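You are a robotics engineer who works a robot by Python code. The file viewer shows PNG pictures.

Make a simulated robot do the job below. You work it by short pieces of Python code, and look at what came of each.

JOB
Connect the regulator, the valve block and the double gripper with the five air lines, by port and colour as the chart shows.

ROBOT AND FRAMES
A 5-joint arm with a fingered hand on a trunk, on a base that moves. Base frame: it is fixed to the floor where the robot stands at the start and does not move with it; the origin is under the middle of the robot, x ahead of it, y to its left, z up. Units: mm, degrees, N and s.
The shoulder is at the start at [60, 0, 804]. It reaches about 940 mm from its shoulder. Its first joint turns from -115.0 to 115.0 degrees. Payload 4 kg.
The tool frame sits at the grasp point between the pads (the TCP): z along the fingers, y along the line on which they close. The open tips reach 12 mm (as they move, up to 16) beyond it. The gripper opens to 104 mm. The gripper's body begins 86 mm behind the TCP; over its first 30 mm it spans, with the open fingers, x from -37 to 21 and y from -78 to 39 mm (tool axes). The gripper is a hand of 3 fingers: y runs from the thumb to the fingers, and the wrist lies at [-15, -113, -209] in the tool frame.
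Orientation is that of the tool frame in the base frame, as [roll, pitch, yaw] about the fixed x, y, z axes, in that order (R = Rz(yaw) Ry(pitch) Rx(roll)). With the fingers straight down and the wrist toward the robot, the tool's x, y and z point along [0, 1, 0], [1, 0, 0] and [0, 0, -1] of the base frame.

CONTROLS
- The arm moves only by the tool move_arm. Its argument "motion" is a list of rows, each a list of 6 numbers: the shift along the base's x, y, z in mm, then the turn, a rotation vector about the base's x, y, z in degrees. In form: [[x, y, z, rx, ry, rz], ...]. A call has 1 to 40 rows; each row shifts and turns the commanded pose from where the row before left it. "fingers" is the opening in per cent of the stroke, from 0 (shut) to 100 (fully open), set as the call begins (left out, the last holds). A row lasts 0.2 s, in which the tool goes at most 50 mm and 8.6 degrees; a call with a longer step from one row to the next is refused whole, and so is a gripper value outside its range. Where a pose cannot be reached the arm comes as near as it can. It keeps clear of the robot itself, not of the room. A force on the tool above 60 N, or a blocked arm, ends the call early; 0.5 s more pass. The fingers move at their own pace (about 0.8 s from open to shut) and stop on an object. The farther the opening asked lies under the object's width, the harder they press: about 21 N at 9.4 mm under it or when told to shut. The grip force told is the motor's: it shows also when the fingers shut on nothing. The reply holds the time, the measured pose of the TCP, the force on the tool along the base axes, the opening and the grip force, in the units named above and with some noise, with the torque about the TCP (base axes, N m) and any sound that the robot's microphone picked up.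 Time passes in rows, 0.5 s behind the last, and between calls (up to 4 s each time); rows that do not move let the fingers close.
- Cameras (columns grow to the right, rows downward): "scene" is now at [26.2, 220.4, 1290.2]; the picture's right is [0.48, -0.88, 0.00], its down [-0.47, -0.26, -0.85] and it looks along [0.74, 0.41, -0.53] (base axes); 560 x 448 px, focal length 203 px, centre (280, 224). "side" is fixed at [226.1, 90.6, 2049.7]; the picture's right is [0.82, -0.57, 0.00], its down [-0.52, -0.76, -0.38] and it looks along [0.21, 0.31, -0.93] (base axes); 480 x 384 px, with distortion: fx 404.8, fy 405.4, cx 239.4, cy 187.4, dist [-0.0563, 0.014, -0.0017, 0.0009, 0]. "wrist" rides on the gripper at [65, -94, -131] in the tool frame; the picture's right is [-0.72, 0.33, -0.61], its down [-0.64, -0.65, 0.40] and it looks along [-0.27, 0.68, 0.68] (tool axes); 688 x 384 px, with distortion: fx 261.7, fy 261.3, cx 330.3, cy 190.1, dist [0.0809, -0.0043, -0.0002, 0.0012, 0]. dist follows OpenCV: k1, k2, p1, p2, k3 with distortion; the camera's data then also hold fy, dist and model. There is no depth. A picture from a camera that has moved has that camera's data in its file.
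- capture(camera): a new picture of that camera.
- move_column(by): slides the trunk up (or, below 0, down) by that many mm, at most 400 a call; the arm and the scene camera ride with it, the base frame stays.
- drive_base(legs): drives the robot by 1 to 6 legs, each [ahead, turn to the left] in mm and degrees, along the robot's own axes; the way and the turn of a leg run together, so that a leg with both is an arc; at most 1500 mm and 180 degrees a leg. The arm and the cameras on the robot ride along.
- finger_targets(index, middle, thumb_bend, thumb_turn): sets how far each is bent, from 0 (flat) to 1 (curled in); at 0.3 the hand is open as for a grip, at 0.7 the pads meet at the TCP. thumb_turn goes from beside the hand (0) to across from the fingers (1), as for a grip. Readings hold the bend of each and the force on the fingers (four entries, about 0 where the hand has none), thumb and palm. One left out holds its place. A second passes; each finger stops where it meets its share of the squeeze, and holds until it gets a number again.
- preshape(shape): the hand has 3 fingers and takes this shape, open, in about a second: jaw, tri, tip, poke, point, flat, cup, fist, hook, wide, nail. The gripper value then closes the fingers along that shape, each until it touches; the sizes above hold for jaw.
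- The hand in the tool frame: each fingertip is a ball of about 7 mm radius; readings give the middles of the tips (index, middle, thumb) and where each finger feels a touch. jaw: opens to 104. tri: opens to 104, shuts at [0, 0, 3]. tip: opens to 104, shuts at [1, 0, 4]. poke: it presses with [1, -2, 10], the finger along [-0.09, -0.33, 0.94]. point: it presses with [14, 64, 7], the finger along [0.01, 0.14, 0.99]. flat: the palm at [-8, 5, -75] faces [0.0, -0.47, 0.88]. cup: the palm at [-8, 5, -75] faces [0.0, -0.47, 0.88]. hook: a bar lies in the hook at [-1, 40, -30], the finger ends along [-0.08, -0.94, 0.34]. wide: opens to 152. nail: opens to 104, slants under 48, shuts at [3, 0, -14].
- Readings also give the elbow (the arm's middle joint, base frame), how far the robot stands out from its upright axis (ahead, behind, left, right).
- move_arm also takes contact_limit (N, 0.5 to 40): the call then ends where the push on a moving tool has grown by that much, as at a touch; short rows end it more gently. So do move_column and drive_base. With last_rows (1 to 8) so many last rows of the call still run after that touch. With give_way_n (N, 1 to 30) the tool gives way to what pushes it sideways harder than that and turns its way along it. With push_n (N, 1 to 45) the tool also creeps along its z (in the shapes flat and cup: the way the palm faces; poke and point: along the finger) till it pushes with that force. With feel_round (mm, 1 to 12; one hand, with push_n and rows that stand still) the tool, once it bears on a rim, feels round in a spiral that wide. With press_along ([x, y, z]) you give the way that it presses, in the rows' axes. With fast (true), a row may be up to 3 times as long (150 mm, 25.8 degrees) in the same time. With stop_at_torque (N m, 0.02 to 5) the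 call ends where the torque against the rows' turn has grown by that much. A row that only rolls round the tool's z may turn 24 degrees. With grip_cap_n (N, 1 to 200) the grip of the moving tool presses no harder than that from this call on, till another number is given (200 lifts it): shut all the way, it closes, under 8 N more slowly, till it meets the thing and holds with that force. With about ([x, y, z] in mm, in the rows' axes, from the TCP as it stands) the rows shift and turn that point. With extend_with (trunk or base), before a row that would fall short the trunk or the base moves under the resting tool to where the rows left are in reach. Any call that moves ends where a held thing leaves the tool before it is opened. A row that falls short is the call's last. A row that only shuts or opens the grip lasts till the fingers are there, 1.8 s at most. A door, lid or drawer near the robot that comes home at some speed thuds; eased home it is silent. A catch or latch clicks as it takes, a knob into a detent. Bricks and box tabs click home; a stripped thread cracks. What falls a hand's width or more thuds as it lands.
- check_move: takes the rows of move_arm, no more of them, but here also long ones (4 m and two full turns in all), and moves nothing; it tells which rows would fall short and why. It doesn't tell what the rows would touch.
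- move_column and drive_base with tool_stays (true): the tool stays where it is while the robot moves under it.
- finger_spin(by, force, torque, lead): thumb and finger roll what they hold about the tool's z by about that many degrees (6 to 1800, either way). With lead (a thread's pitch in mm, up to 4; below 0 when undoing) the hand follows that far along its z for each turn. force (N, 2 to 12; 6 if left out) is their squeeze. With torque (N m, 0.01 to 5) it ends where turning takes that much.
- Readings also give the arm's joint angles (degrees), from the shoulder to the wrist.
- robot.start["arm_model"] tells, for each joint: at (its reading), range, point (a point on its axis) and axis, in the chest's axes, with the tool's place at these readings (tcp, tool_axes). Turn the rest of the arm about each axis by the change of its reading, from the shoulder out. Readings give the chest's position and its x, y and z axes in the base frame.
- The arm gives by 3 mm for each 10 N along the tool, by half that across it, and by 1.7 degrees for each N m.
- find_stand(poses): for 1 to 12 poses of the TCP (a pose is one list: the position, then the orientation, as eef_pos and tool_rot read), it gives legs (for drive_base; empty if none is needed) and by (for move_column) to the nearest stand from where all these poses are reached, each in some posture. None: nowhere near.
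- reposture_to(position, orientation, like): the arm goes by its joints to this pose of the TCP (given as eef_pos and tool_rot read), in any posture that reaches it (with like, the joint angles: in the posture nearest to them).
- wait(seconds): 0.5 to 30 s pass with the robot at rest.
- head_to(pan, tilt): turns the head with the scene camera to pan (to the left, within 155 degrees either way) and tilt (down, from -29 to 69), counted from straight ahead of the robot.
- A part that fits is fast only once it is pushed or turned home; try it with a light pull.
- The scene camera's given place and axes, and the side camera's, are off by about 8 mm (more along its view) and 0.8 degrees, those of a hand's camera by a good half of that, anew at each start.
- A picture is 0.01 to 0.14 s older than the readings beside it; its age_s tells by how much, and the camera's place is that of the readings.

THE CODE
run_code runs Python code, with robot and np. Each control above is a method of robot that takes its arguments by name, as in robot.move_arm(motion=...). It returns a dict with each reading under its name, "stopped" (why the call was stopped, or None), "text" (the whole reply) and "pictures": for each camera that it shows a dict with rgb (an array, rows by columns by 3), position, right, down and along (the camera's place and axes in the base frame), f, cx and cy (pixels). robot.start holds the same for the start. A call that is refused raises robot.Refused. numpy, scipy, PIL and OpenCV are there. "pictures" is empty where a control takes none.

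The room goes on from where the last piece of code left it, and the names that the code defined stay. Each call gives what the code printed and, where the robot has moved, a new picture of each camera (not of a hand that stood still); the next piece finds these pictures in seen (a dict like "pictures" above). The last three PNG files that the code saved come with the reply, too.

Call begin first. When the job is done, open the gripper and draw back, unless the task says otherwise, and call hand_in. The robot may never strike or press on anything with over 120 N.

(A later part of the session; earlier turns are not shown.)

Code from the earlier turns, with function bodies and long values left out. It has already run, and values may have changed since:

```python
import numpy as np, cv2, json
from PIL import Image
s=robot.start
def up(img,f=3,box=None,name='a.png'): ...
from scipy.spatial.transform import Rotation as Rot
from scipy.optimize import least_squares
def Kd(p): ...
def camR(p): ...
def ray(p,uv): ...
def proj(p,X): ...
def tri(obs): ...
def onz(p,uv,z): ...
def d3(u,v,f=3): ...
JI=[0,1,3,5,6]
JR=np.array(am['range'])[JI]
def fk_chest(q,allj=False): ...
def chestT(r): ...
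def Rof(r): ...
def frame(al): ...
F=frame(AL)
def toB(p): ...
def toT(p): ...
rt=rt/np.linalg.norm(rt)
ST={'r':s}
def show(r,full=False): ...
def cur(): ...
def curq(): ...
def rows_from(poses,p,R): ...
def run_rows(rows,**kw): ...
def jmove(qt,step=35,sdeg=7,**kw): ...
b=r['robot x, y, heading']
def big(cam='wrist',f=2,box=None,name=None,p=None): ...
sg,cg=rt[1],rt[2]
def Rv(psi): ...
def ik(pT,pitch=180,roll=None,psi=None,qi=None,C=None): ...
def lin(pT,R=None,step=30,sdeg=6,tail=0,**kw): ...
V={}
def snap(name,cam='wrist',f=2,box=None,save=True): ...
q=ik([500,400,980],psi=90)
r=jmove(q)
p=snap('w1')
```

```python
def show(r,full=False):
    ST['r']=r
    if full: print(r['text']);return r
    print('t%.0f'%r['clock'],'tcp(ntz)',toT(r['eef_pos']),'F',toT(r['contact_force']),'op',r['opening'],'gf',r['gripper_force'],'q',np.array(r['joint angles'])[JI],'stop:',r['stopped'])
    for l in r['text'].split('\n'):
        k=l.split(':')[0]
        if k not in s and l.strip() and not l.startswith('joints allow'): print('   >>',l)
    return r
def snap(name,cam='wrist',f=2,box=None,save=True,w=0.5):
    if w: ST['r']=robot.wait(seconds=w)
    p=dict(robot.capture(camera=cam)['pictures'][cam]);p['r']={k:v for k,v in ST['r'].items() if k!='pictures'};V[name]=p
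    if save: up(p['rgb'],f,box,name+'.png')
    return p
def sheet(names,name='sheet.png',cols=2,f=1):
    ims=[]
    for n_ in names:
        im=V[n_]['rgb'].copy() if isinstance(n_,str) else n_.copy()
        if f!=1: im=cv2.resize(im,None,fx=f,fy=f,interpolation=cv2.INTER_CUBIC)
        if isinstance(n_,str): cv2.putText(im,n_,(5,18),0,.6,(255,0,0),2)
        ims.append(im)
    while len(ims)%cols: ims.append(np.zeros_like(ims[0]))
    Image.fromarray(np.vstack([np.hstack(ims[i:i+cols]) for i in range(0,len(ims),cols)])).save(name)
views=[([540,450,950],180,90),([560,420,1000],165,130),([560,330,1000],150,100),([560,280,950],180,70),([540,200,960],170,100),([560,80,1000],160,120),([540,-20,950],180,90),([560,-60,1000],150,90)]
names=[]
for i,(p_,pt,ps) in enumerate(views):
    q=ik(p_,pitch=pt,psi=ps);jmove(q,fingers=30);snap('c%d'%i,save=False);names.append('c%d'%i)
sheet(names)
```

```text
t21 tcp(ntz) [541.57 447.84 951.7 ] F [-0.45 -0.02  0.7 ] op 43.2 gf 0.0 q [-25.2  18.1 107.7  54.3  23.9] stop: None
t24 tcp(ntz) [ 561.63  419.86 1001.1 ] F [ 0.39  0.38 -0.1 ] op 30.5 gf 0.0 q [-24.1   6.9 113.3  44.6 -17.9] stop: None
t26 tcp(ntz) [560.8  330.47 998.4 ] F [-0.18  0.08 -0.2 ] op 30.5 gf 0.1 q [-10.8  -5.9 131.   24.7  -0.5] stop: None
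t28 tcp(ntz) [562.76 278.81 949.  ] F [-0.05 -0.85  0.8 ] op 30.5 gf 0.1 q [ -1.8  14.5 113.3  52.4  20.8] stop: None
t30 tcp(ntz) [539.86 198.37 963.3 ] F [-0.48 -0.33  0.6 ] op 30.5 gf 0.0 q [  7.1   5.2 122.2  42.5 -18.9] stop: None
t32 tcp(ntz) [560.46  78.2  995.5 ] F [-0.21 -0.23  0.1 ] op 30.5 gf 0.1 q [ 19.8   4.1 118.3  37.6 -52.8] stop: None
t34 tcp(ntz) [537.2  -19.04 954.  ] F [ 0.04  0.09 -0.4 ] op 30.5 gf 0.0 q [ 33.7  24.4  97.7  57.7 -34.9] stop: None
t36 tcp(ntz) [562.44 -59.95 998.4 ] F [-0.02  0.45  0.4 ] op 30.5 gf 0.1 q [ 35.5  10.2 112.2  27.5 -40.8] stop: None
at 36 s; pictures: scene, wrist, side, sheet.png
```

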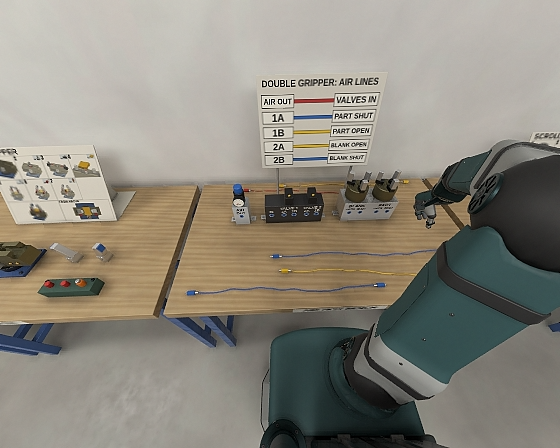

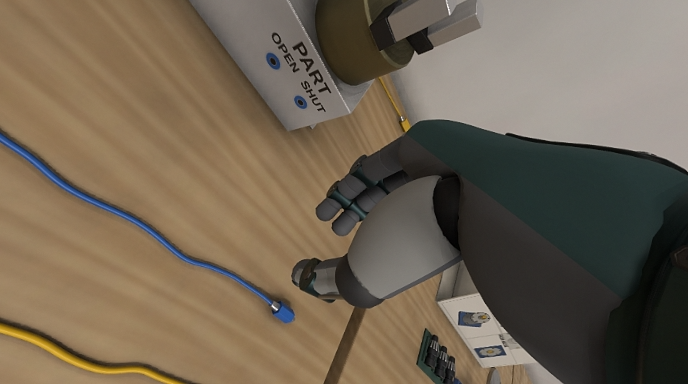

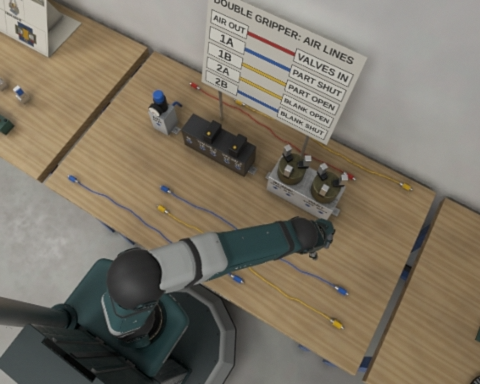

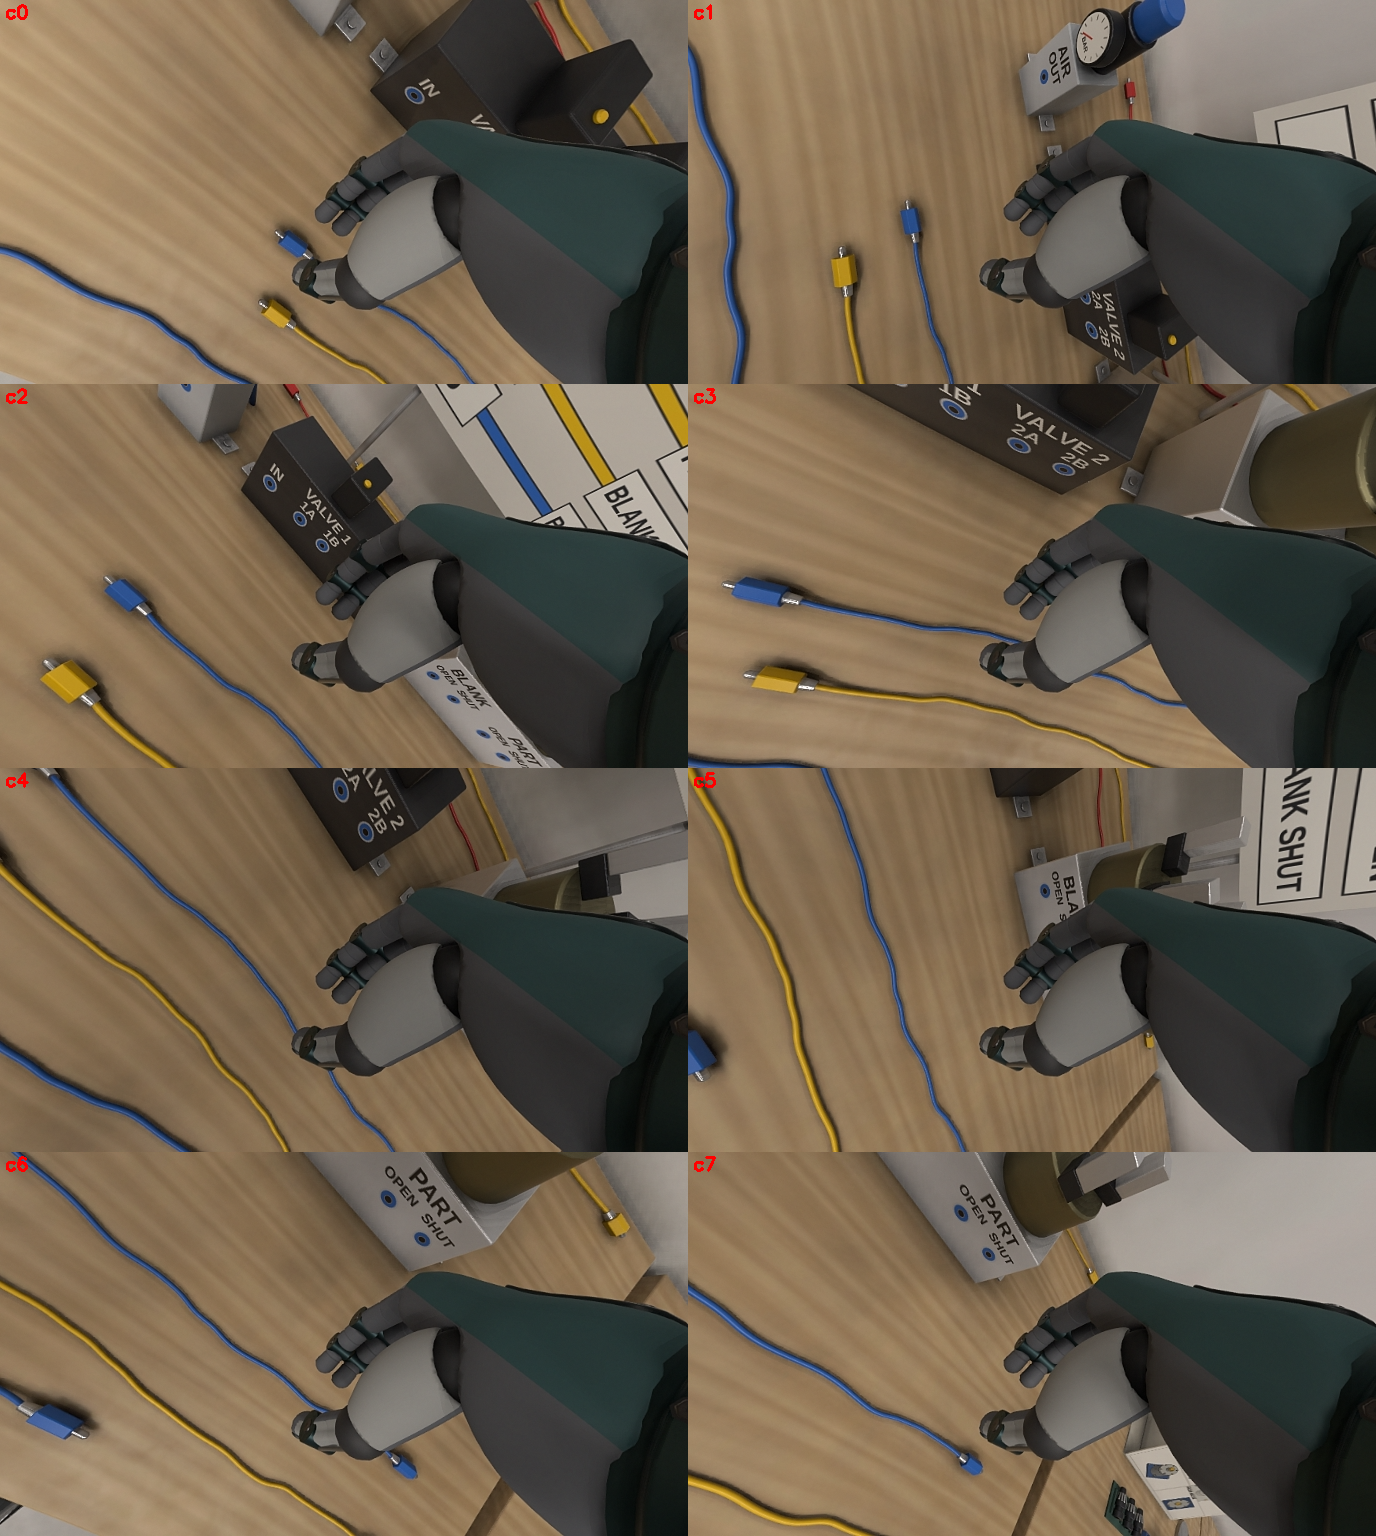

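```python
A=[];
for i in range(8):
    r=robot.wait(seconds=0.5);A.append(np.r_[r['eef_pos'],r['tool_rot'],np.array(r['joint angles'])[JI],r['contact_force']])
A=np.array(A);print(A.std(0));ST['r']=r
views=[([600,60,950],180,20),([600,120,960],170,45),([600,350,940],180,0),([600,450,960],175,-30),([600,560,950],180,30),([600,520,980],170,180),([590,250,980],180,185),([580,120,1000],160,170)]
names=[]
for i,(p_,pt,ps) in enumerate(views):
    q=ik(p_,pitch=pt,psi=ps);jmove(q,fingers=30);snap('d%d'%i,save=False);names.append('d%d'%i)
sheet(names)
```

```text
[0.   0.   0.   0.   0.   0.   0.   0.   0.   0.   0.   0.5  0.54 0.35]
t43 tcp(ntz) [602.14  61.18 950.7 ] F [-0.43  0.52  1.3 ] op 30.5 gf 0.1 q [26.4 24.  98.9 57.3 42.5] stop: None
t45 tcp(ntz) [600.89 119.09 958.6 ] F [ 0.65 -0.51  0.  ] op 30.5 gf 0.1 q [ 19.1  15.  110.4  44.4  25.2] stop: None
t48 tcp(ntz) [601.15 351.04 940.2 ] F [ 0.15  0.59 -0.3 ] op 30.5 gf 0.0 q [-10.1  15.4 113.7  51.   98.7] stop: None
t50 tcp(ntz) [599.75 450.4  962.6 ] F [ 0.77 -0.23  0.  ] op 30.5 gf 0.0 q [-24.9  12.9 113.9  48.  143.7] stop: None
t52 tcp(ntz) [600.9  559.46 948.8 ] F [ 0.13 -0.93 -0.7 ] op 30.5 gf 0.1 q [-33.   28.   92.8  59.3  91.7] stop: None
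t58 tcp(ntz) [600.46 520.36 979.7 ] F [-0.18  0.08  0.1 ] op 30.5 gf 0.0 q [-35.6  23.4  94.4  52.  -56.3] stop: None
t60 tcp(ntz) [587.72 248.1  982.7 ] F [-0.28  0.35 -0.8 ] op 30.5 gf 0.0 q [ -5.8  13.3 108.7  57.9 -90.2] stop: None
t62 tcp(ntz) [ 582.51  121.58 1000.5 ] F [ 0.15 -0.4  -0.4 ] op 30.5 gf 0.0 q [ 11.2   2.  121.6  36.3 -92.5] stop: None
at 63 s; pictures: scene, wrist, side, sheet.png
```

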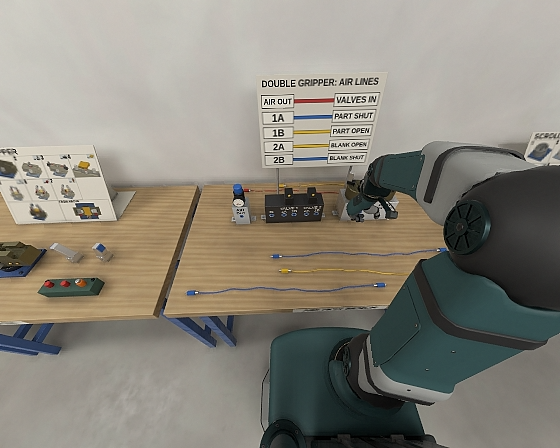

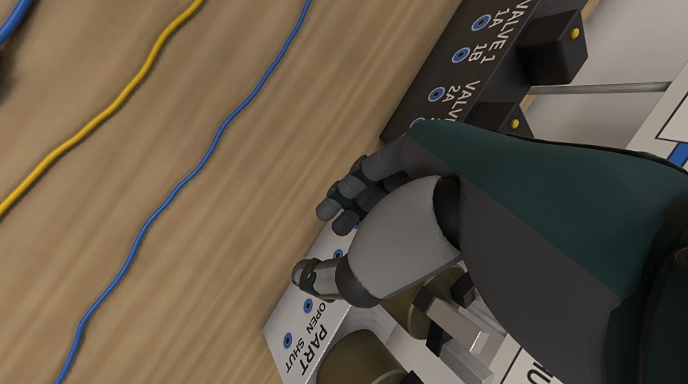

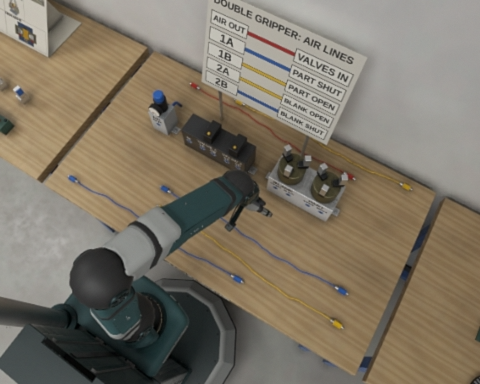

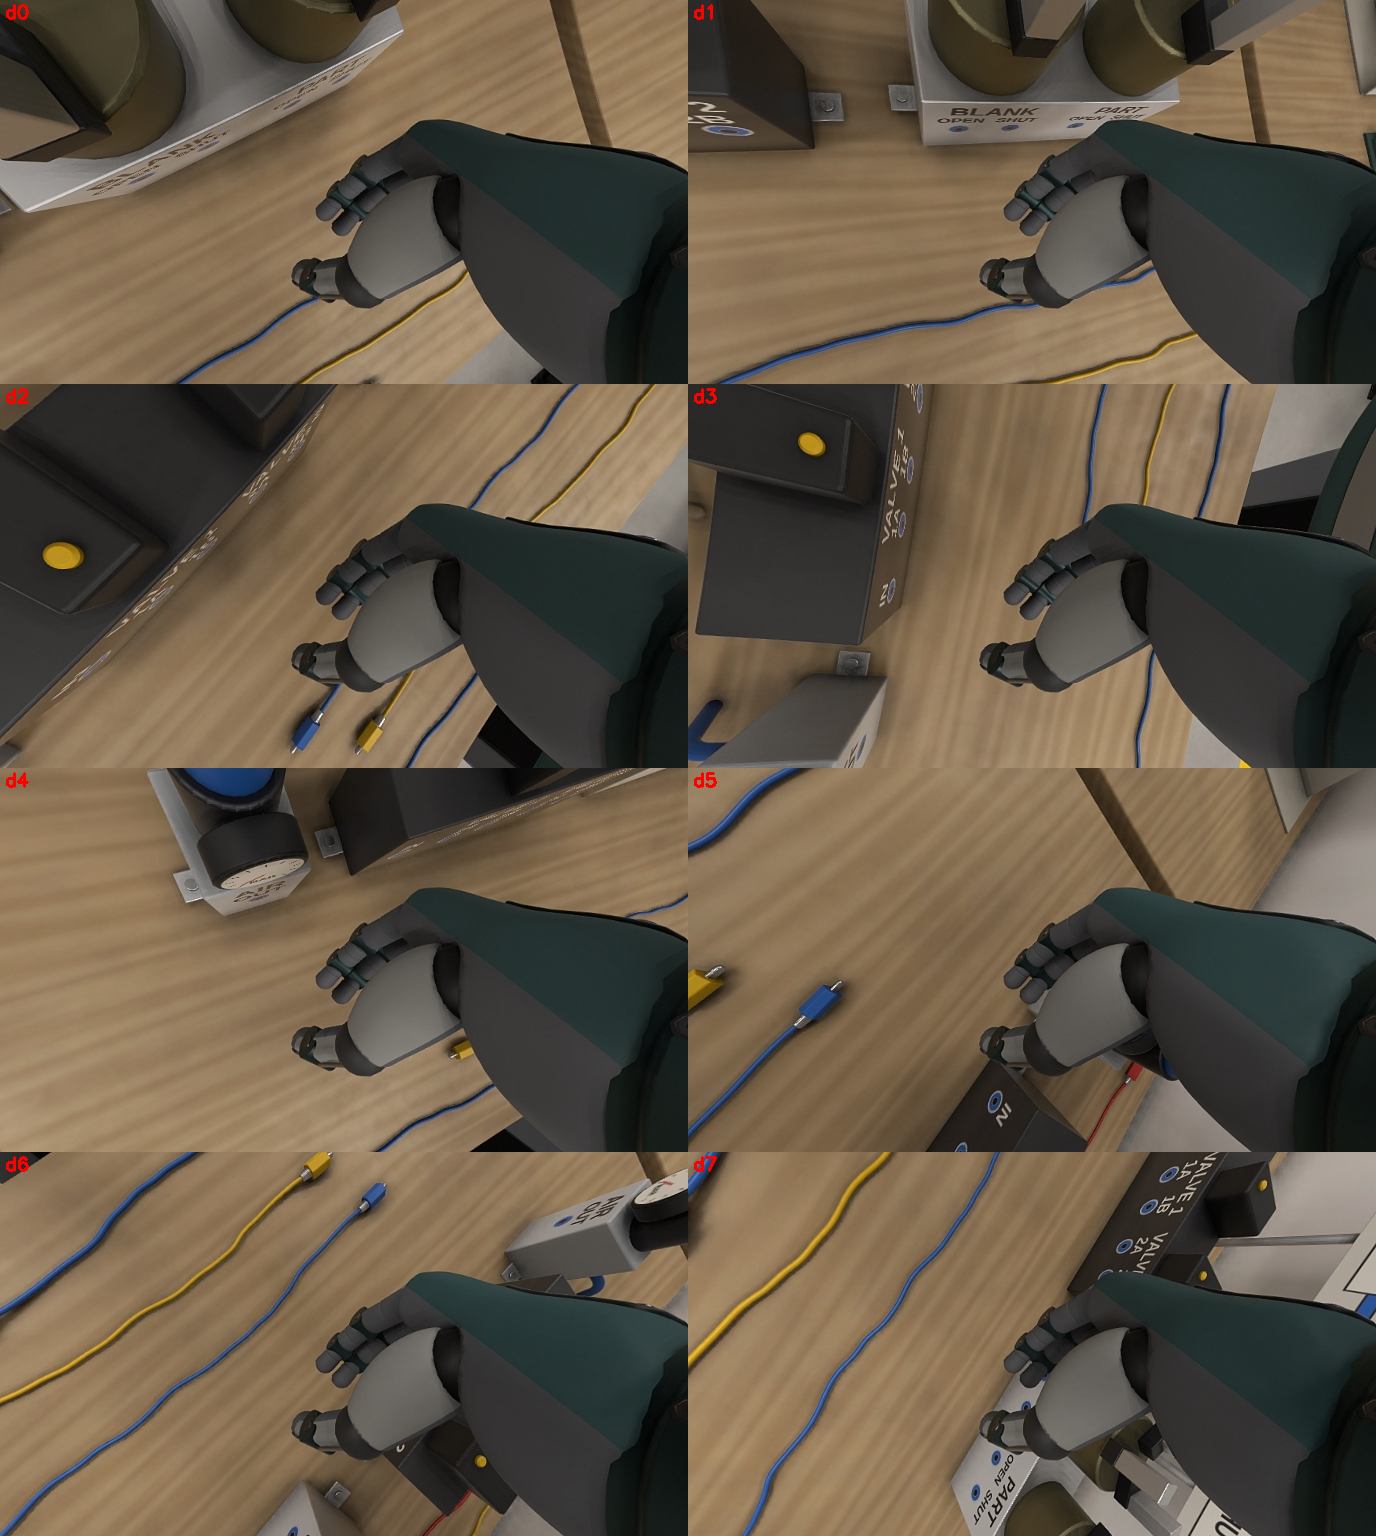

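```python
seeds={'w1':{'IN':(394,30),'1A':(428,72),'1B':(453,102),'btn1':(550,25),'btn2':(615,120),'b2L':(283,176),'y1L':(269,239)},
'c0':{'IN':(414,95),'btn1':(600,116),'b2L':(292,243),'y1L':(276,312)},
'c1':{'AIR':(356,77),'2B':(403,330),'btn2':(484,340),'b2L':(222,221),'y1L':(156,270)},
'c2':{'IN':(269,99),'1A':(300,135),'1B':(322,161),'btn1':(367,99),'BO':(433,291),'BS':(453,314),'PO':(483,350),'PS':(503,373),'b2L':(123,210),'y1L':(68,297)},
'c3':{'1B':(265,24),'2A':(330,61),'2B':(376,85),'b2L':(70,206),'y1L':(88,296)},
'c4':{'2A':(341,22),'2B':(366,63)},'c5':{'BO':(357,123)},
'c6':{'PO':(388,46),'PS':(422,87),'b2R':(404,315)},'c7':{'PO':(273,61),'PS':(301,102),'b2R':(283,313)},
'd1':{'2B':(40,131),'BO':(270,128),'BS':(321,127),'PO':(388,125)},
'd2':{'btn1':(62,171),'b2L':(306,352),'y1L':(370,352)},
'd3':{'btn1':(123,60),'IN':(203,206),'1A':(213,141),'1B':(222,85)},
'd5':{'IN':(307,333),'b2L':(131,234)},'d6':{'AIR':(563,69),'btn2':(481,309),'b2L':(374,44)},
'd7':{'1A':(481,21),'1B':(460,55),'2A':(436,94),'btn1':(575,33),'btn2':(515,124),'PO':(308,306),'PS':(287,340)}}
from scipy import ndimage as ndi
def cmap(im,col):
    im=im.astype(float);R,G,B=im[...,0],im[...,1],im[...,2]
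    if col=='b': return (B-R)/(B+R+20)
    if col=='y': return (np.minimum(R,G)-B)/(np.minimum(R,G)+B+20)
    if col=='r': return (R-G)/(R+G+20)
TH={'b':0.13,'y':0.45,'r':0.3}
def blob(im,uv,col,rad=28,U=4,opn=0,th=None,ret=False):
    u,v=int(round(uv[0])),int(round(uv[1]));x0,y0=max(0,u-rad),max(0,v-rad)
    sub=im[y0:v+rad+1,x0:u+rad+1];big_=cv2.resize(sub,None,fx=U,fy=U,interpolation=cv2.INTER_CUBIC)
    m=cmap(big_,col)>(th or TH[col]);m=ndi.binary_fill_holes(cv2.morphologyEx(m.astype(np.uint8),cv2.MORPH_CLOSE,np.ones((5,5),np.uint8)))
    if opn: m=cv2.morphologyEx(m.astype(np.uint8),cv2.MORPH_OPEN,cv2.getStructuringElement(cv2.MORPH_ELLIPSE,(opn*U+1,opn*U+1)))>0
    L,n=ndi.label(m)
    if n==0: return None
    cs=np.array(ndi.center_of_mass(m,L,range(1,n+1)))[:,::-1];cs=(cs+.5)/U-.5+[x0,y0];ar=ndi.sum(m,L,range(1,n+1))
    d=np.linalg.norm(cs-uv,axis=1)+np.where(ar<60,100,0);k=d.argmin()
    if ret: return cs[k],big_,L==k+1
    return cs[k]
OBS=[];tiles=[]
for vn,dd in seeds.items():
    for k,uv in dd.items():
        col='y' if k[0]=='y' or k.startswith('btn') else 'b'
        o=blob(V[vn]['rgb'],uv,col,rad=34 if k[-1] in 'LR' else 24,ret=True)
        if o is None: print('miss',vn,k);continue
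        c,b_,m=o
        if np.linalg.norm(c-uv)>4: print('far',vn,k,c,uv);continue
        OBS.append((vn,k,c))
        b_=b_.copy();cv2.drawContours(b_,cv2.findContours(m.astype(np.uint8),0,1)[0],-1,(255,0,0),1);b_=cv2.resize(b_,(140,140));cv2.putText(b_,vn+k,(2,12),0,.45,(255,0,0),1);tiles.append(b_)
sheet(tiles,'tiles.png',cols=10)
def toolT(r):
    T=np.eye(4);T[:3,:3]=Rof(r);T[:3,3]=r['eef_pos'];return T
def camT(p):
    T=np.eye(4);T[:3,:3]=camR(p);T[:3,3]=p['position'];return T
HE=[np.linalg.inv(toolT(V[n_]['r']))@camT(V[n_]) for n_ in seeds]
print(np.array([h[:3,3] for h in HE]))
HE0=np.eye(4);HE0[:3,3]=np.mean([h[:3,3] for h in HE],0);HE0[:3,:3]=Rot.from_matrix([h[:3,:3] for h in HE]).mean().as_matrix()
print(HE0)
```

```text
far c3 y1L [ 92.33 290.73] (88, 296)
far d1 BO [264.36 128.58] (270, 128)
far d1 BS [315.56 127.85] (321, 127)
far d1 PO [391.9  123.89] (388, 125)
far d2 y1L [366.35 349.17] (370, 352)
far d3 IN [201.44 212.68] (203, 206)
far d3 1A [212.43 147.15] (213, 141)
far d3 1B [222.47  78.09] (222, 85)
Traceback (most recent call last):
  File "code10", line 47, in <module>
    HE=[np.linalg.inv(toolT(V[n_]['r']))@camT(V[n_]) for n_ in seeds]
                      ~~~~~^^^^^^^^^^^^
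  File "code10", line 44, in toolT
    T=np.eye(4);T[:3,:3]=Rof(r);T[:3,3]=r['eef_pos'];return T
                         ~~~^^^
  File "code3", line 16, in Rof
    def Rof(r): return Rot.from_euler('xyz',r['tool_rot'],degrees=True).as_matrix()
                                            ~^^^^^^^^^^^^
KeyError: 'tool_rot'
at 63 s; pictures: tiles.png
```

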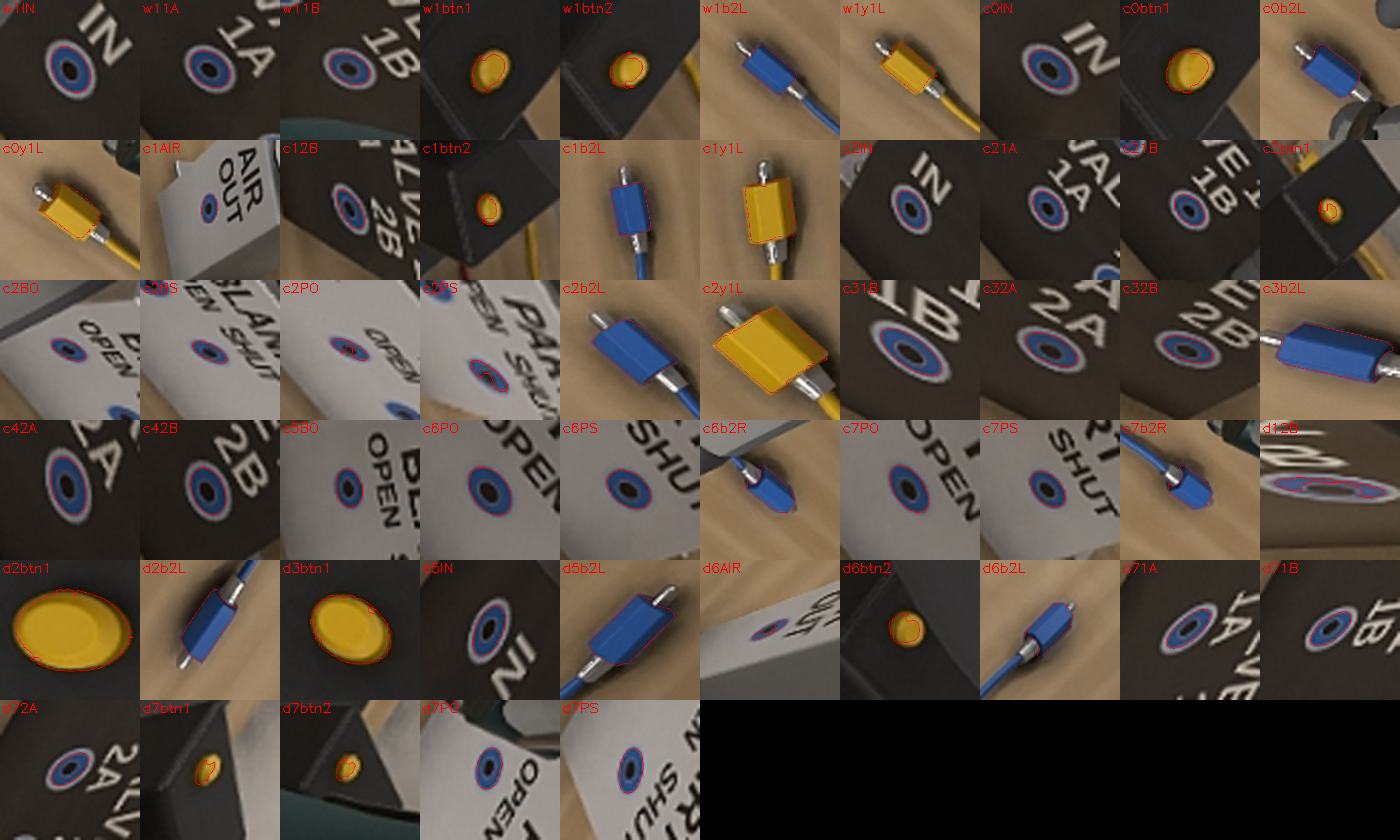

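```python
HE=[np.linalg.inv(toolT(V[n_]['r']))@camT(V[n_]) for n_ in seeds if n_!='w1']
print(np.array([h[:3,3] for h in HE]).std(0))
HE0=np.eye(4);HE0[:3,3]=np.mean([h[:3,3] for h in HE],0);HE0[:3,:3]=Rot.from_matrix([h[:3,:3] for h in HE]).mean().as_matrix()
DX=np.zeros(6)
def dT(x):
    T=np.eye(4);T[:3,:3]=Rot.from_rotvec(np.radians(x[3:6])).as_matrix();T[:3,3]=x[:3];return T
def cc(p,x=None):
    if isinstance(p,str):p=V[p]
    T=camT(p)@dT(DX if x is None else x);o=dict(p);o['position']=T[:3,3];o['right'],o['down'],o['along']=T[:3,:3].T;return o
def BA(OBS,verbose=True):
    keys=sorted({k for _,k,_ in OBS if sum(1 for o in OBS if o[1]==k)>=2})
    X0={k:tri([(cc(v),c) for v,kk,c in OBS if kk==k])[0] for k in keys}
    ob=[o for o in OBS if o[1] in keys]
    def res(x):
        cams={v:cc(v,x[:6]) for v in {o[0] for o in ob}}
        e=[(proj(cams[v],x[6+3*keys.index(k):9+3*keys.index(k)])[0]-c)*(1 if k in PORTS else 0.3) for v,k,c in ob]
        return np.r_[np.concatenate(e),x[:3]/6*.3,x[3:6]/.6*.3]
    o=least_squares(res,np.r_[DX,np.concatenate([X0[k] for k in keys])],loss='soft_l1',f_scale=.5)
    X={k:o.x[6+3*i:9+3*i] for i,k in enumerate(keys)}
    e=res(o.x)[:-6].reshape(-1,2)
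    if verbose:
        print('DX',o.x[:6],'rms',np.sqrt((e**2).mean()))
        cov=np.linalg.inv(o.jac.T@o.jac)*(e**2).mean();sd=np.sqrt(np.diag(cov));print('sd',sd[:6])
        for i,k in enumerate(keys): print(k,toT(X[k]),sd[6+3*i:9+3*i],sum(1 for q in ob if q[1]==k))
        print([(v,k,np.round(ee,1).tolist()) for (v,k,c),ee in zip(ob,e) if np.abs(ee).max()>.7])
    return o.x[:6],X
PORTS=['AIR','IN','1A','1B','2A','2B','BO','BS','PO','PS']
DX,X=BA(OBS)
```

```text
[0.71 1.03 0.88]
DX [ 1.79  1.41  2.5  -0.07 -0.18 -0.2 ] rms 0.39823255586767736
sd [0.64 0.57 0.5  0.12 0.11 0.05]
1A [684.94 401.5  909.28] [0.44 0.44 0.85] 3
1B [685.48 361.27 909.23] [0.4  0.36 0.85] 4
2A [685.75 310.66 910.08] [0.44 0.39 0.87] 3
2B [686.93 270.72 909.86] [0.47 0.31 0.75] 4
AIR [684.3  571.71 907.83] [0.61 1.   1.25] 2
BO [689.24 138.1  909.63] [0.94 0.42 1.08] 2
IN [684.9  451.17 908.87] [0.73 0.33 0.97] 4
PO [691.11  27.56 908.73] [0.77 0.3  1.03] 4
PS [691.99 -16.74 908.49] [0.94 0.3  1.15] 4
b2L [519.65 437.41 868.59] [0.48 0.48 1.35] 8
b2R [ 527.89 -188.97  859.12] [ 5.68 11.54 13.88] 2
btn1 [702.68 381.72 994.6 ] [0.49 0.4  0.77] 6
btn2 [703.91 291.01 994.61] [1.13 0.71 1.  ] 4
y1L [461.19 406.25 864.65] [0.6  0.84 2.84] 4
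[('c1', 'AIR', [0.9, -0.1]), ('c2', 'PO', [-0.9, 0.3]), ('c2', 'PS', [-1.1, 0.4]), ('c3', 'b2L', [0.7, -0.2]), ('c7', 'PO', [1.6, 0.0]), ('c7', 'PS', [1.5, 0.0]), ('d1', '2B', [0.2, 1.2])]
at 63 s; pictures: none, as the robot has not moved
```

```python
from scipy.optimize import minimize
NV=toB([np.cos(np.radians(.75)),np.sin(np.radians(.75)),0]);TV=np.cross([0,0,1.],NV);ZV=np.array([0,0,1.])
def ringfit(p,Xp,rad=9.5,srch=3.0):
    # rectify on face plane and find centre of radial symmetry (luminance)
    g=cv2.cvtColor(p['rgb'],cv2.COLOR_RGB2GRAY).astype(np.float32)
    a=np.arange(-16,16.01,.25);A,B=np.meshgrid(a,a)
    P=Xp+A.reshape(-1,1)*TV+B.reshape(-1,1)*ZV
    uv=proj(p,P).reshape(len(a),len(a),2).astype(np.float32)
    rect=cv2.remap(g,uv[...,0],uv[...,1],cv2.INTER_CUBIC)
    rr=np.arange(0.5,rad,.5);th=np.linspace(0,2*np.pi,48,endpoint=False)
    dx=np.outer(rr,np.cos(th));dy=np.outer(rr,np.sin(th))
    def cost(c):
        v=ndi.map_coordinates(rect,[(c[1]+dy+16)*4,(c[0]+dx+16)*4],order=1)
        return ((v[:,:24]-v[:,24:])**2).mean()/(v.var()+1)
    gs=np.arange(-srch,srch+.1,.75)
    c0=min([(x,y) for x in gs for y in gs],key=cost)
    o=minimize(cost,c0,method='Nelder-Mead',options=dict(xatol=.01,initial_simplex=np.array(c0)+np.array([[0,0],[.4,0],[0,.4]])))
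    Xn=Xp+o.x[0]*TV+o.x[1]*ZV
    return proj(p,Xn)[0],o.x,o.fun,rect
OBS2=[o for o in OBS if o[1] not in PORTS and o[1]!='b2R'];tiles=[]
for vn,dd in seeds.items():
    for k in dd:
        if k in PORTS:
            Xp=X.get(k)
            if Xp is None: Xp=X['BO']+(X['PS']-X['PO'])
            uv,d,c,rect=ringfit(cc(vn),Xp)
            if c<.35: OBS2.append((vn,k,uv))
            t=cv2.cvtColor(np.clip(rect,0,255).astype(np.uint8),cv2.COLOR_GRAY2RGB);cv2.putText(t,'%s%s %.2f'%(vn,k,c),(2,12),0,.4,(255,0,0),1);cv2.drawMarker(t,(int((d[0]+16)*4),int((d[1]+16)*4)),(0,255,0),0,8);tiles.append(t)
sheet(tiles,'tiles.png',cols=10)
DX,X=BA(OBS2)
# same with TCP reading
Vs={k:V[k] for k in V}
for k in seeds:
    if k!='w1':
        T=toolT(V[k]['r'])@HE0;o=dict(V[k]);o['position']=T[:3,3];o['right'],o['down'],o['along']=T[:3,:3].T;V[k]=o
_=BA(OBS2)
V.update(Vs)
for k in seeds:
    if k!='w1':
        r=V[k]['r'];Tc=camT(V[k])@np.linalg.inv(HE0);Tf=chestT(r)@fk_chest(np.array(r['joint angles'])[JI])
        print(k,'read-cam',toT(r['eef_pos']-Tc[:3,3]),np.degrees(Rot.from_matrix(Rof(r)@Tc[:3,:3].T).as_rotvec()),'fk-cam',toT(Tf[:3,3]-Tc[:3,3]))
```

```text
DX [ 1.98  1.18  2.45 -0.15 -0.26 -0.18] rms 0.3654436649551849
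sd [0.56 0.49 0.42 0.09 0.09 0.04]
1A [684.94 401.27 908.65] [0.41 0.42 0.77] 3
1B [685.47 361.19 908.61] [0.36 0.32 0.76] 4
2A [685.76 310.55 909.47] [0.38 0.36 0.77] 3
2B [686.39 270.44 909.2 ] [0.52 0.26 0.78] 3
AIR [684.11 571.72 906.93] [0.53 0.9  1.11] 2
BO [689.46 137.54 908.64] [0.48 0.29 0.83] 3
BS [689.95  93.7  909.26] [0.63 0.44 1.  ] 2
IN [684.43 451.05 908.84] [0.66 0.29 0.88] 4
PO [690.83  27.36 908.63] [0.44 0.22 0.67] 5
PS [691.3  -16.77 908.6 ] [0.7  0.26 0.82] 4
b2L [519.44 437.44 868.64] [0.46 0.46 1.27] 8
btn1 [702.95 381.63 994.23] [0.43 0.38 0.68] 6
btn2 [703.92 290.81 994.37] [1.03 0.66 0.91] 4
y1L [460.86 406.41 864.8 ] [0.55 0.79 2.63] 4
[('w1', 'btn2', [0.7, 0.0]), ('c3', 'b2L', [0.8, -0.1]), ('c1', 'AIR', [0.7, -0.1]), ('c7', 'PO', [1.7, 0.1]), ('c7', 'PS', [1.5, 0.1])]
DX [ 0.62  1.25  2.39  0.03  0.17 -0.05] rms 0.47484780105965174
sd [0.74 0.68 0.56 0.13 0.13 0.06]
1A [685.01 401.33 910.72] [0.59 0.54 1.23] 3
1B [685.66 360.9  910.25] [0.6  0.51 1.23] 4
2A [685.63 310.45 912.96] [0.51 0.49 1.12] 3
2B [687.13 271.12 911.64] [1.21 0.61 1.62] 3
AIR [682.43 570.35 912.33] [0.61 1.1  1.37] 2
BO [690.75 137.38 908.14] [0.87 0.45 1.24] 3
BS [691.49  93.16 908.51] [0.92 0.65 1.4 ] 2
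IN [685.27 451.04 908.85] [0.9  0.37 1.11] 4
PO [690.69  28.1  909.46] [0.86 0.35 1.01] 5
PS [691.04 -15.64 909.47] [0.91 0.39 1.15] 4
b2L [520.55 437.53 868.21] [0.56 0.57 1.59] 8
btn1 [702.76 381.72 995.84] [0.56 0.58 1.  ] 6
btn2 [703.98 291.53 995.57] [1.22 0.78 1.2 ] 4
y1L [462.55 407.13 865.93] [0.65 0.96 3.17] 4
[('c1', '2B', [0.2, 1.5]), ('c3', '1B', [-1.7, -0.3]), ('c3', '2B', [-0.8, -0.6]), ('c5', 'BO', [0.9, 0.6]), ('c6', 'PO', [0.7, -0.2]), ('d1', 'PO', [-0.5, 2.0]), ('d7', '1A', [-1.2, -0.3]), ('d7', '1B', [-1.5, 0.1])]
c0 read-cam [-1.32  0.89  0.64] [ 0.09  0.02 -0.11] fk-cam [-1.58  0.8   0.87]
c1 read-cam [2.38 0.52 0.34] [-0.11  0.02 -0.02] fk-cam [-0.34  0.07  0.11]
c2 read-cam [-0.1  -0.43 -1.11] [0.09 0.1  0.03] fk-cam [-0.63  0.    0.21]
c3 read-cam [ 1.33 -1.08 -0.73] [-0.04  0.02  0.09] fk-cam [ 0.72  0.27 -0.74]
c4 read-cam [0.45 0.87 0.65] [ 0.01 -0.05 -0.04] fk-cam [-0.82  1.14  0.02]
c5 read-cam [-0.94 -0.29 -0.69] [ 0.01 -0.01  0.04] fk-cam [-1.16 -0.06  0.38]
c6 read-cam [-0.7   1.03 -1.1 ] [-0.05 -0.09 -0.  ] fk-cam [-0.26  0.43 -0.96]
c7 read-cam [ 0.34 -0.53 -0.37] [ 0.08 -0.06  0.17] fk-cam [ 0.9  -0.69  0.55]
d1 read-cam [ 0.9   0.29 -0.41] [ 0.07 -0.01  0.01] fk-cam [-0.43  0.82  0.24]
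d2 read-cam [-0.32  0.92  0.68] [0.07 0.08 0.03] fk-cam [-0.79  0.22 -0.09]
d3 read-cam [-0.19 -0.23  1.99] [ 0.05 -0.04 -0.03] fk-cam [-0.28 -0.59  0.66]
d5 read-cam [ 0.39 -1.13  0.22] [ 0.1  -0.11 -0.03] fk-cam [-0.85 -1.09  0.09]
d6 read-cam [-0.72  1.25 -0.1 ] [ 0.01  0.04 -0.01] fk-cam [-1.85 -0.09 -0.42]
d7 read-cam [ 0.98 -0.72  0.86] [-0.01 -0.08 -0.02] fk-cam [-0.3  -1.39 -0.13]
at 63 s; pictures: tiles.png
```

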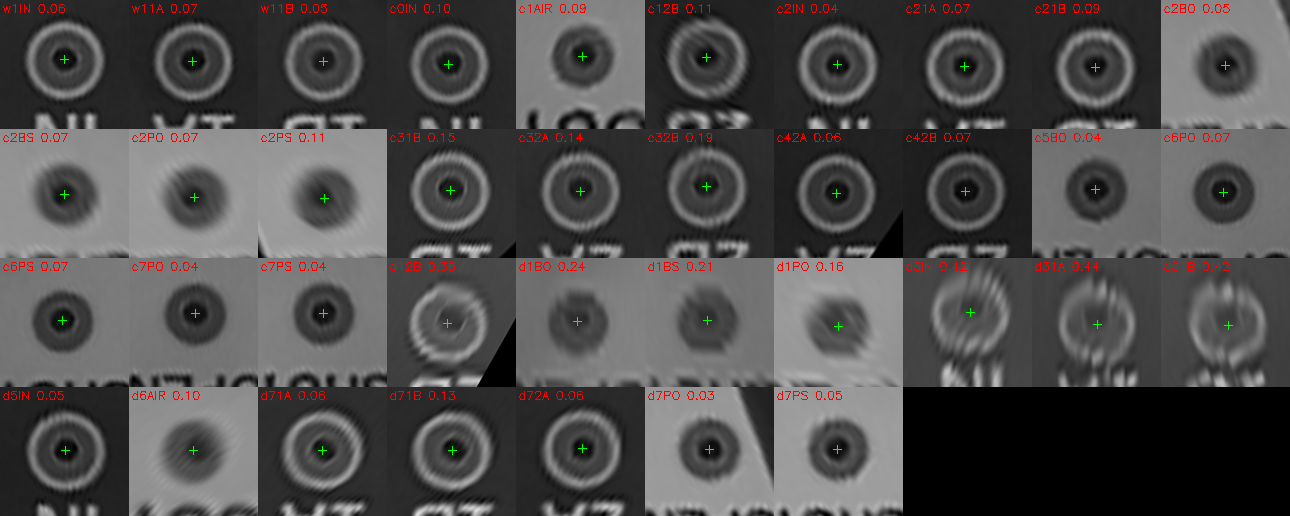

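```python
AL=np.radians(24.65);F=frame(AL);NV=F[:,0];TV=F[:,1]
for k in PORTS: print(k,toT(X[k]))
PT={k:toT(X[k]) for k in PORTS}
print(toT(X['b2L']),toT(X['y1L']))
def trueT():
    p=robot.capture(camera='wrist')['pictures']['wrist'];return camT(p)@np.linalg.inv(HE0)
b=toT(X['b2L'])
q=ik([b[0]+20,b[1]-50,905],pitch=150,psi=95);print(q);jmove(q,fingers=40)
p=snap('e0',save=False)
q=ik([b[0]+60,b[1]-70,900],pitch=150,psi=125);print(q);jmove(q,fingers=40)
p=snap('e1',save=False)
def crop(vn,Xw,rad=45,f=8):
    p=cc(vn);u,v=np.round(proj(p,Xw)[0]).astype(int)
    im=cv2.copyMakeBorder(p['rgb'],200,200,200,200,cv2.BORDER_CONSTANT)[v+200-rad:v+200+rad,u+200-rad:u+200+rad]
    return cv2.resize(im,None,fx=f,fy=f,interpolation=cv2.INTER_CUBIC)
sheet([crop('e0',X['b2L']),crop('e0',X['y1L']),crop('e1',X['b2L']),crop('e1',X['y1L'])],'crops.png')
```

```text
AIR [690.56 563.92 906.93]
IN [689.5  443.25 908.84]
1A [689.44 393.48 908.65]
1B [689.52 353.39 908.61]
2A [689.24 302.75 909.47]
2B [689.41 262.64 909.2 ]
BO [690.98 129.71 908.64]
BS [690.97  85.87 909.26]
PO [691.1   19.52 908.63]
PS [691.07 -24.61 908.6 ]
[524.37 431.52 868.64] [465.44 401.16 864.8 ]
[-18.21   4.86 138.68   6.46  12.96]
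t66 tcp(ntz) [543.53 380.26 904.8 ] F [-0.9   0.19 -0.3 ] op 40.5 gf 0.0 q [-18.1   4.7 138.9   6.3  12.7] stop: None
[-17.12  10.43 131.55   8.03 -22.59]
t68 tcp(ntz) [586.77 362.29 900.9 ] F [ 0.13  0.05 -0.4 ] op 40.5 gf 0.1 q [-17.1  10.8 131.    8.2 -22.4] stop: None
at 68 s; pictures: scene, wrist, side, crops.png
```

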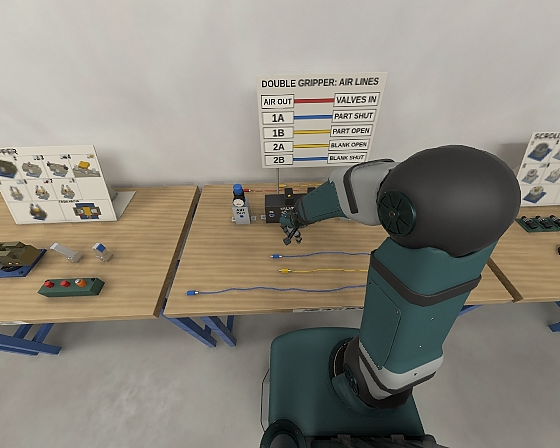

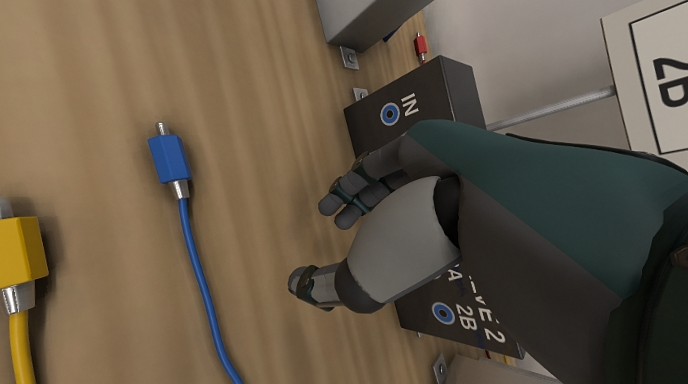

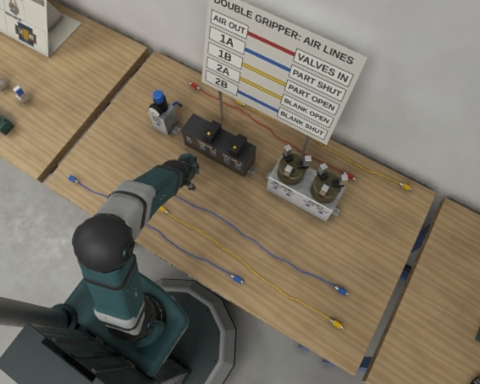

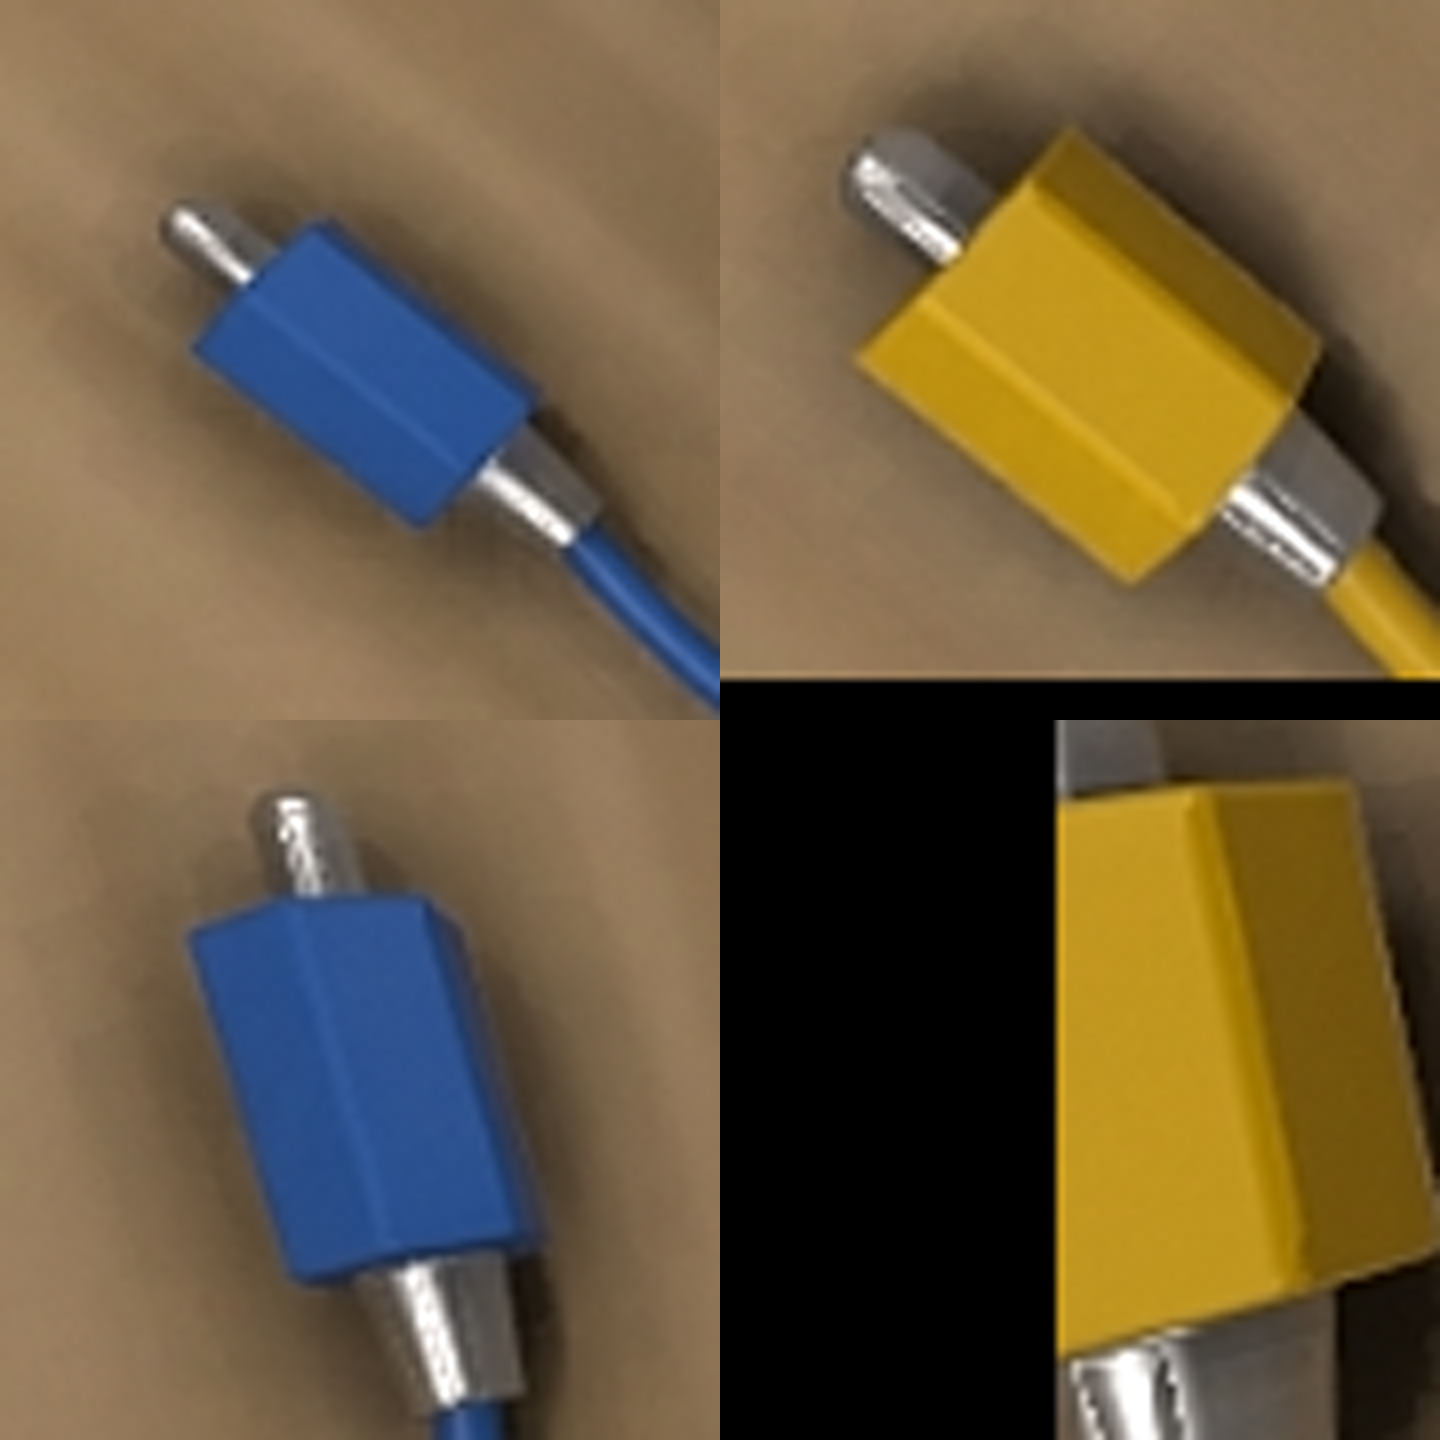

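```python
def uncrop(vn,Xw,xy,rad=45,f=8):
    u,v=np.round(proj(cc(vn),Xw)[0]).astype(int);return ((xy[0]+.5)/f-.5+u-rad,(xy[1]+.5)/f-.5+v-rad)
cs={'tfn':((248,287),(293,177)),'tff':((320,225),(425,178)),'trn':((470,482),(385,548)),'trf':((530,410),(512,528)),'sf':((191,350),(188,218)),'sr':((420,532),(297,565)),'tipc':((192,230),(288,103)),'fer':((585,528),(472,682))}
for k,(a,b) in cs.items():
    P,e=tri([(cc('e0'),uncrop('e0',X['b2L'],a)),(cc('e1'),uncrop('e1',X['b2L'],b))]);print(k,toT(P),e)
for k,uv in (('IN',(390,113)),('2B',(442,313))):
    u,d,c,_=ringfit(cc('e1'),X[k]);print(k,d,c)
sheet(['e0','e1'],'sheet.png',cols=1,f=2)
```

```text
tfn [520.75 441.75 877.75] [0.1, 0.1]
tff [527.94 441.39 878.11] [0.1, 0.1]
trn [521.39 418.53 872.16] [0.1, 0.1]
trf [529.29 418.8  871.42] [0.0, 0.0]
sf [517.27 442.43 867.3 ] [0.1, 0.1]
sr [517.28 418.84 867.79] [0.3, 0.3]
tipc [523.77 449.02 870.43] [0.1, 0.1]
fer [524.1  408.77 872.64] [0.1, 0.1]
IN [-0.15  0.97] 0.04829443618655205
2B [1.11 0.99] 0.03694511950016022
at 68 s; pictures: sheet.png
```

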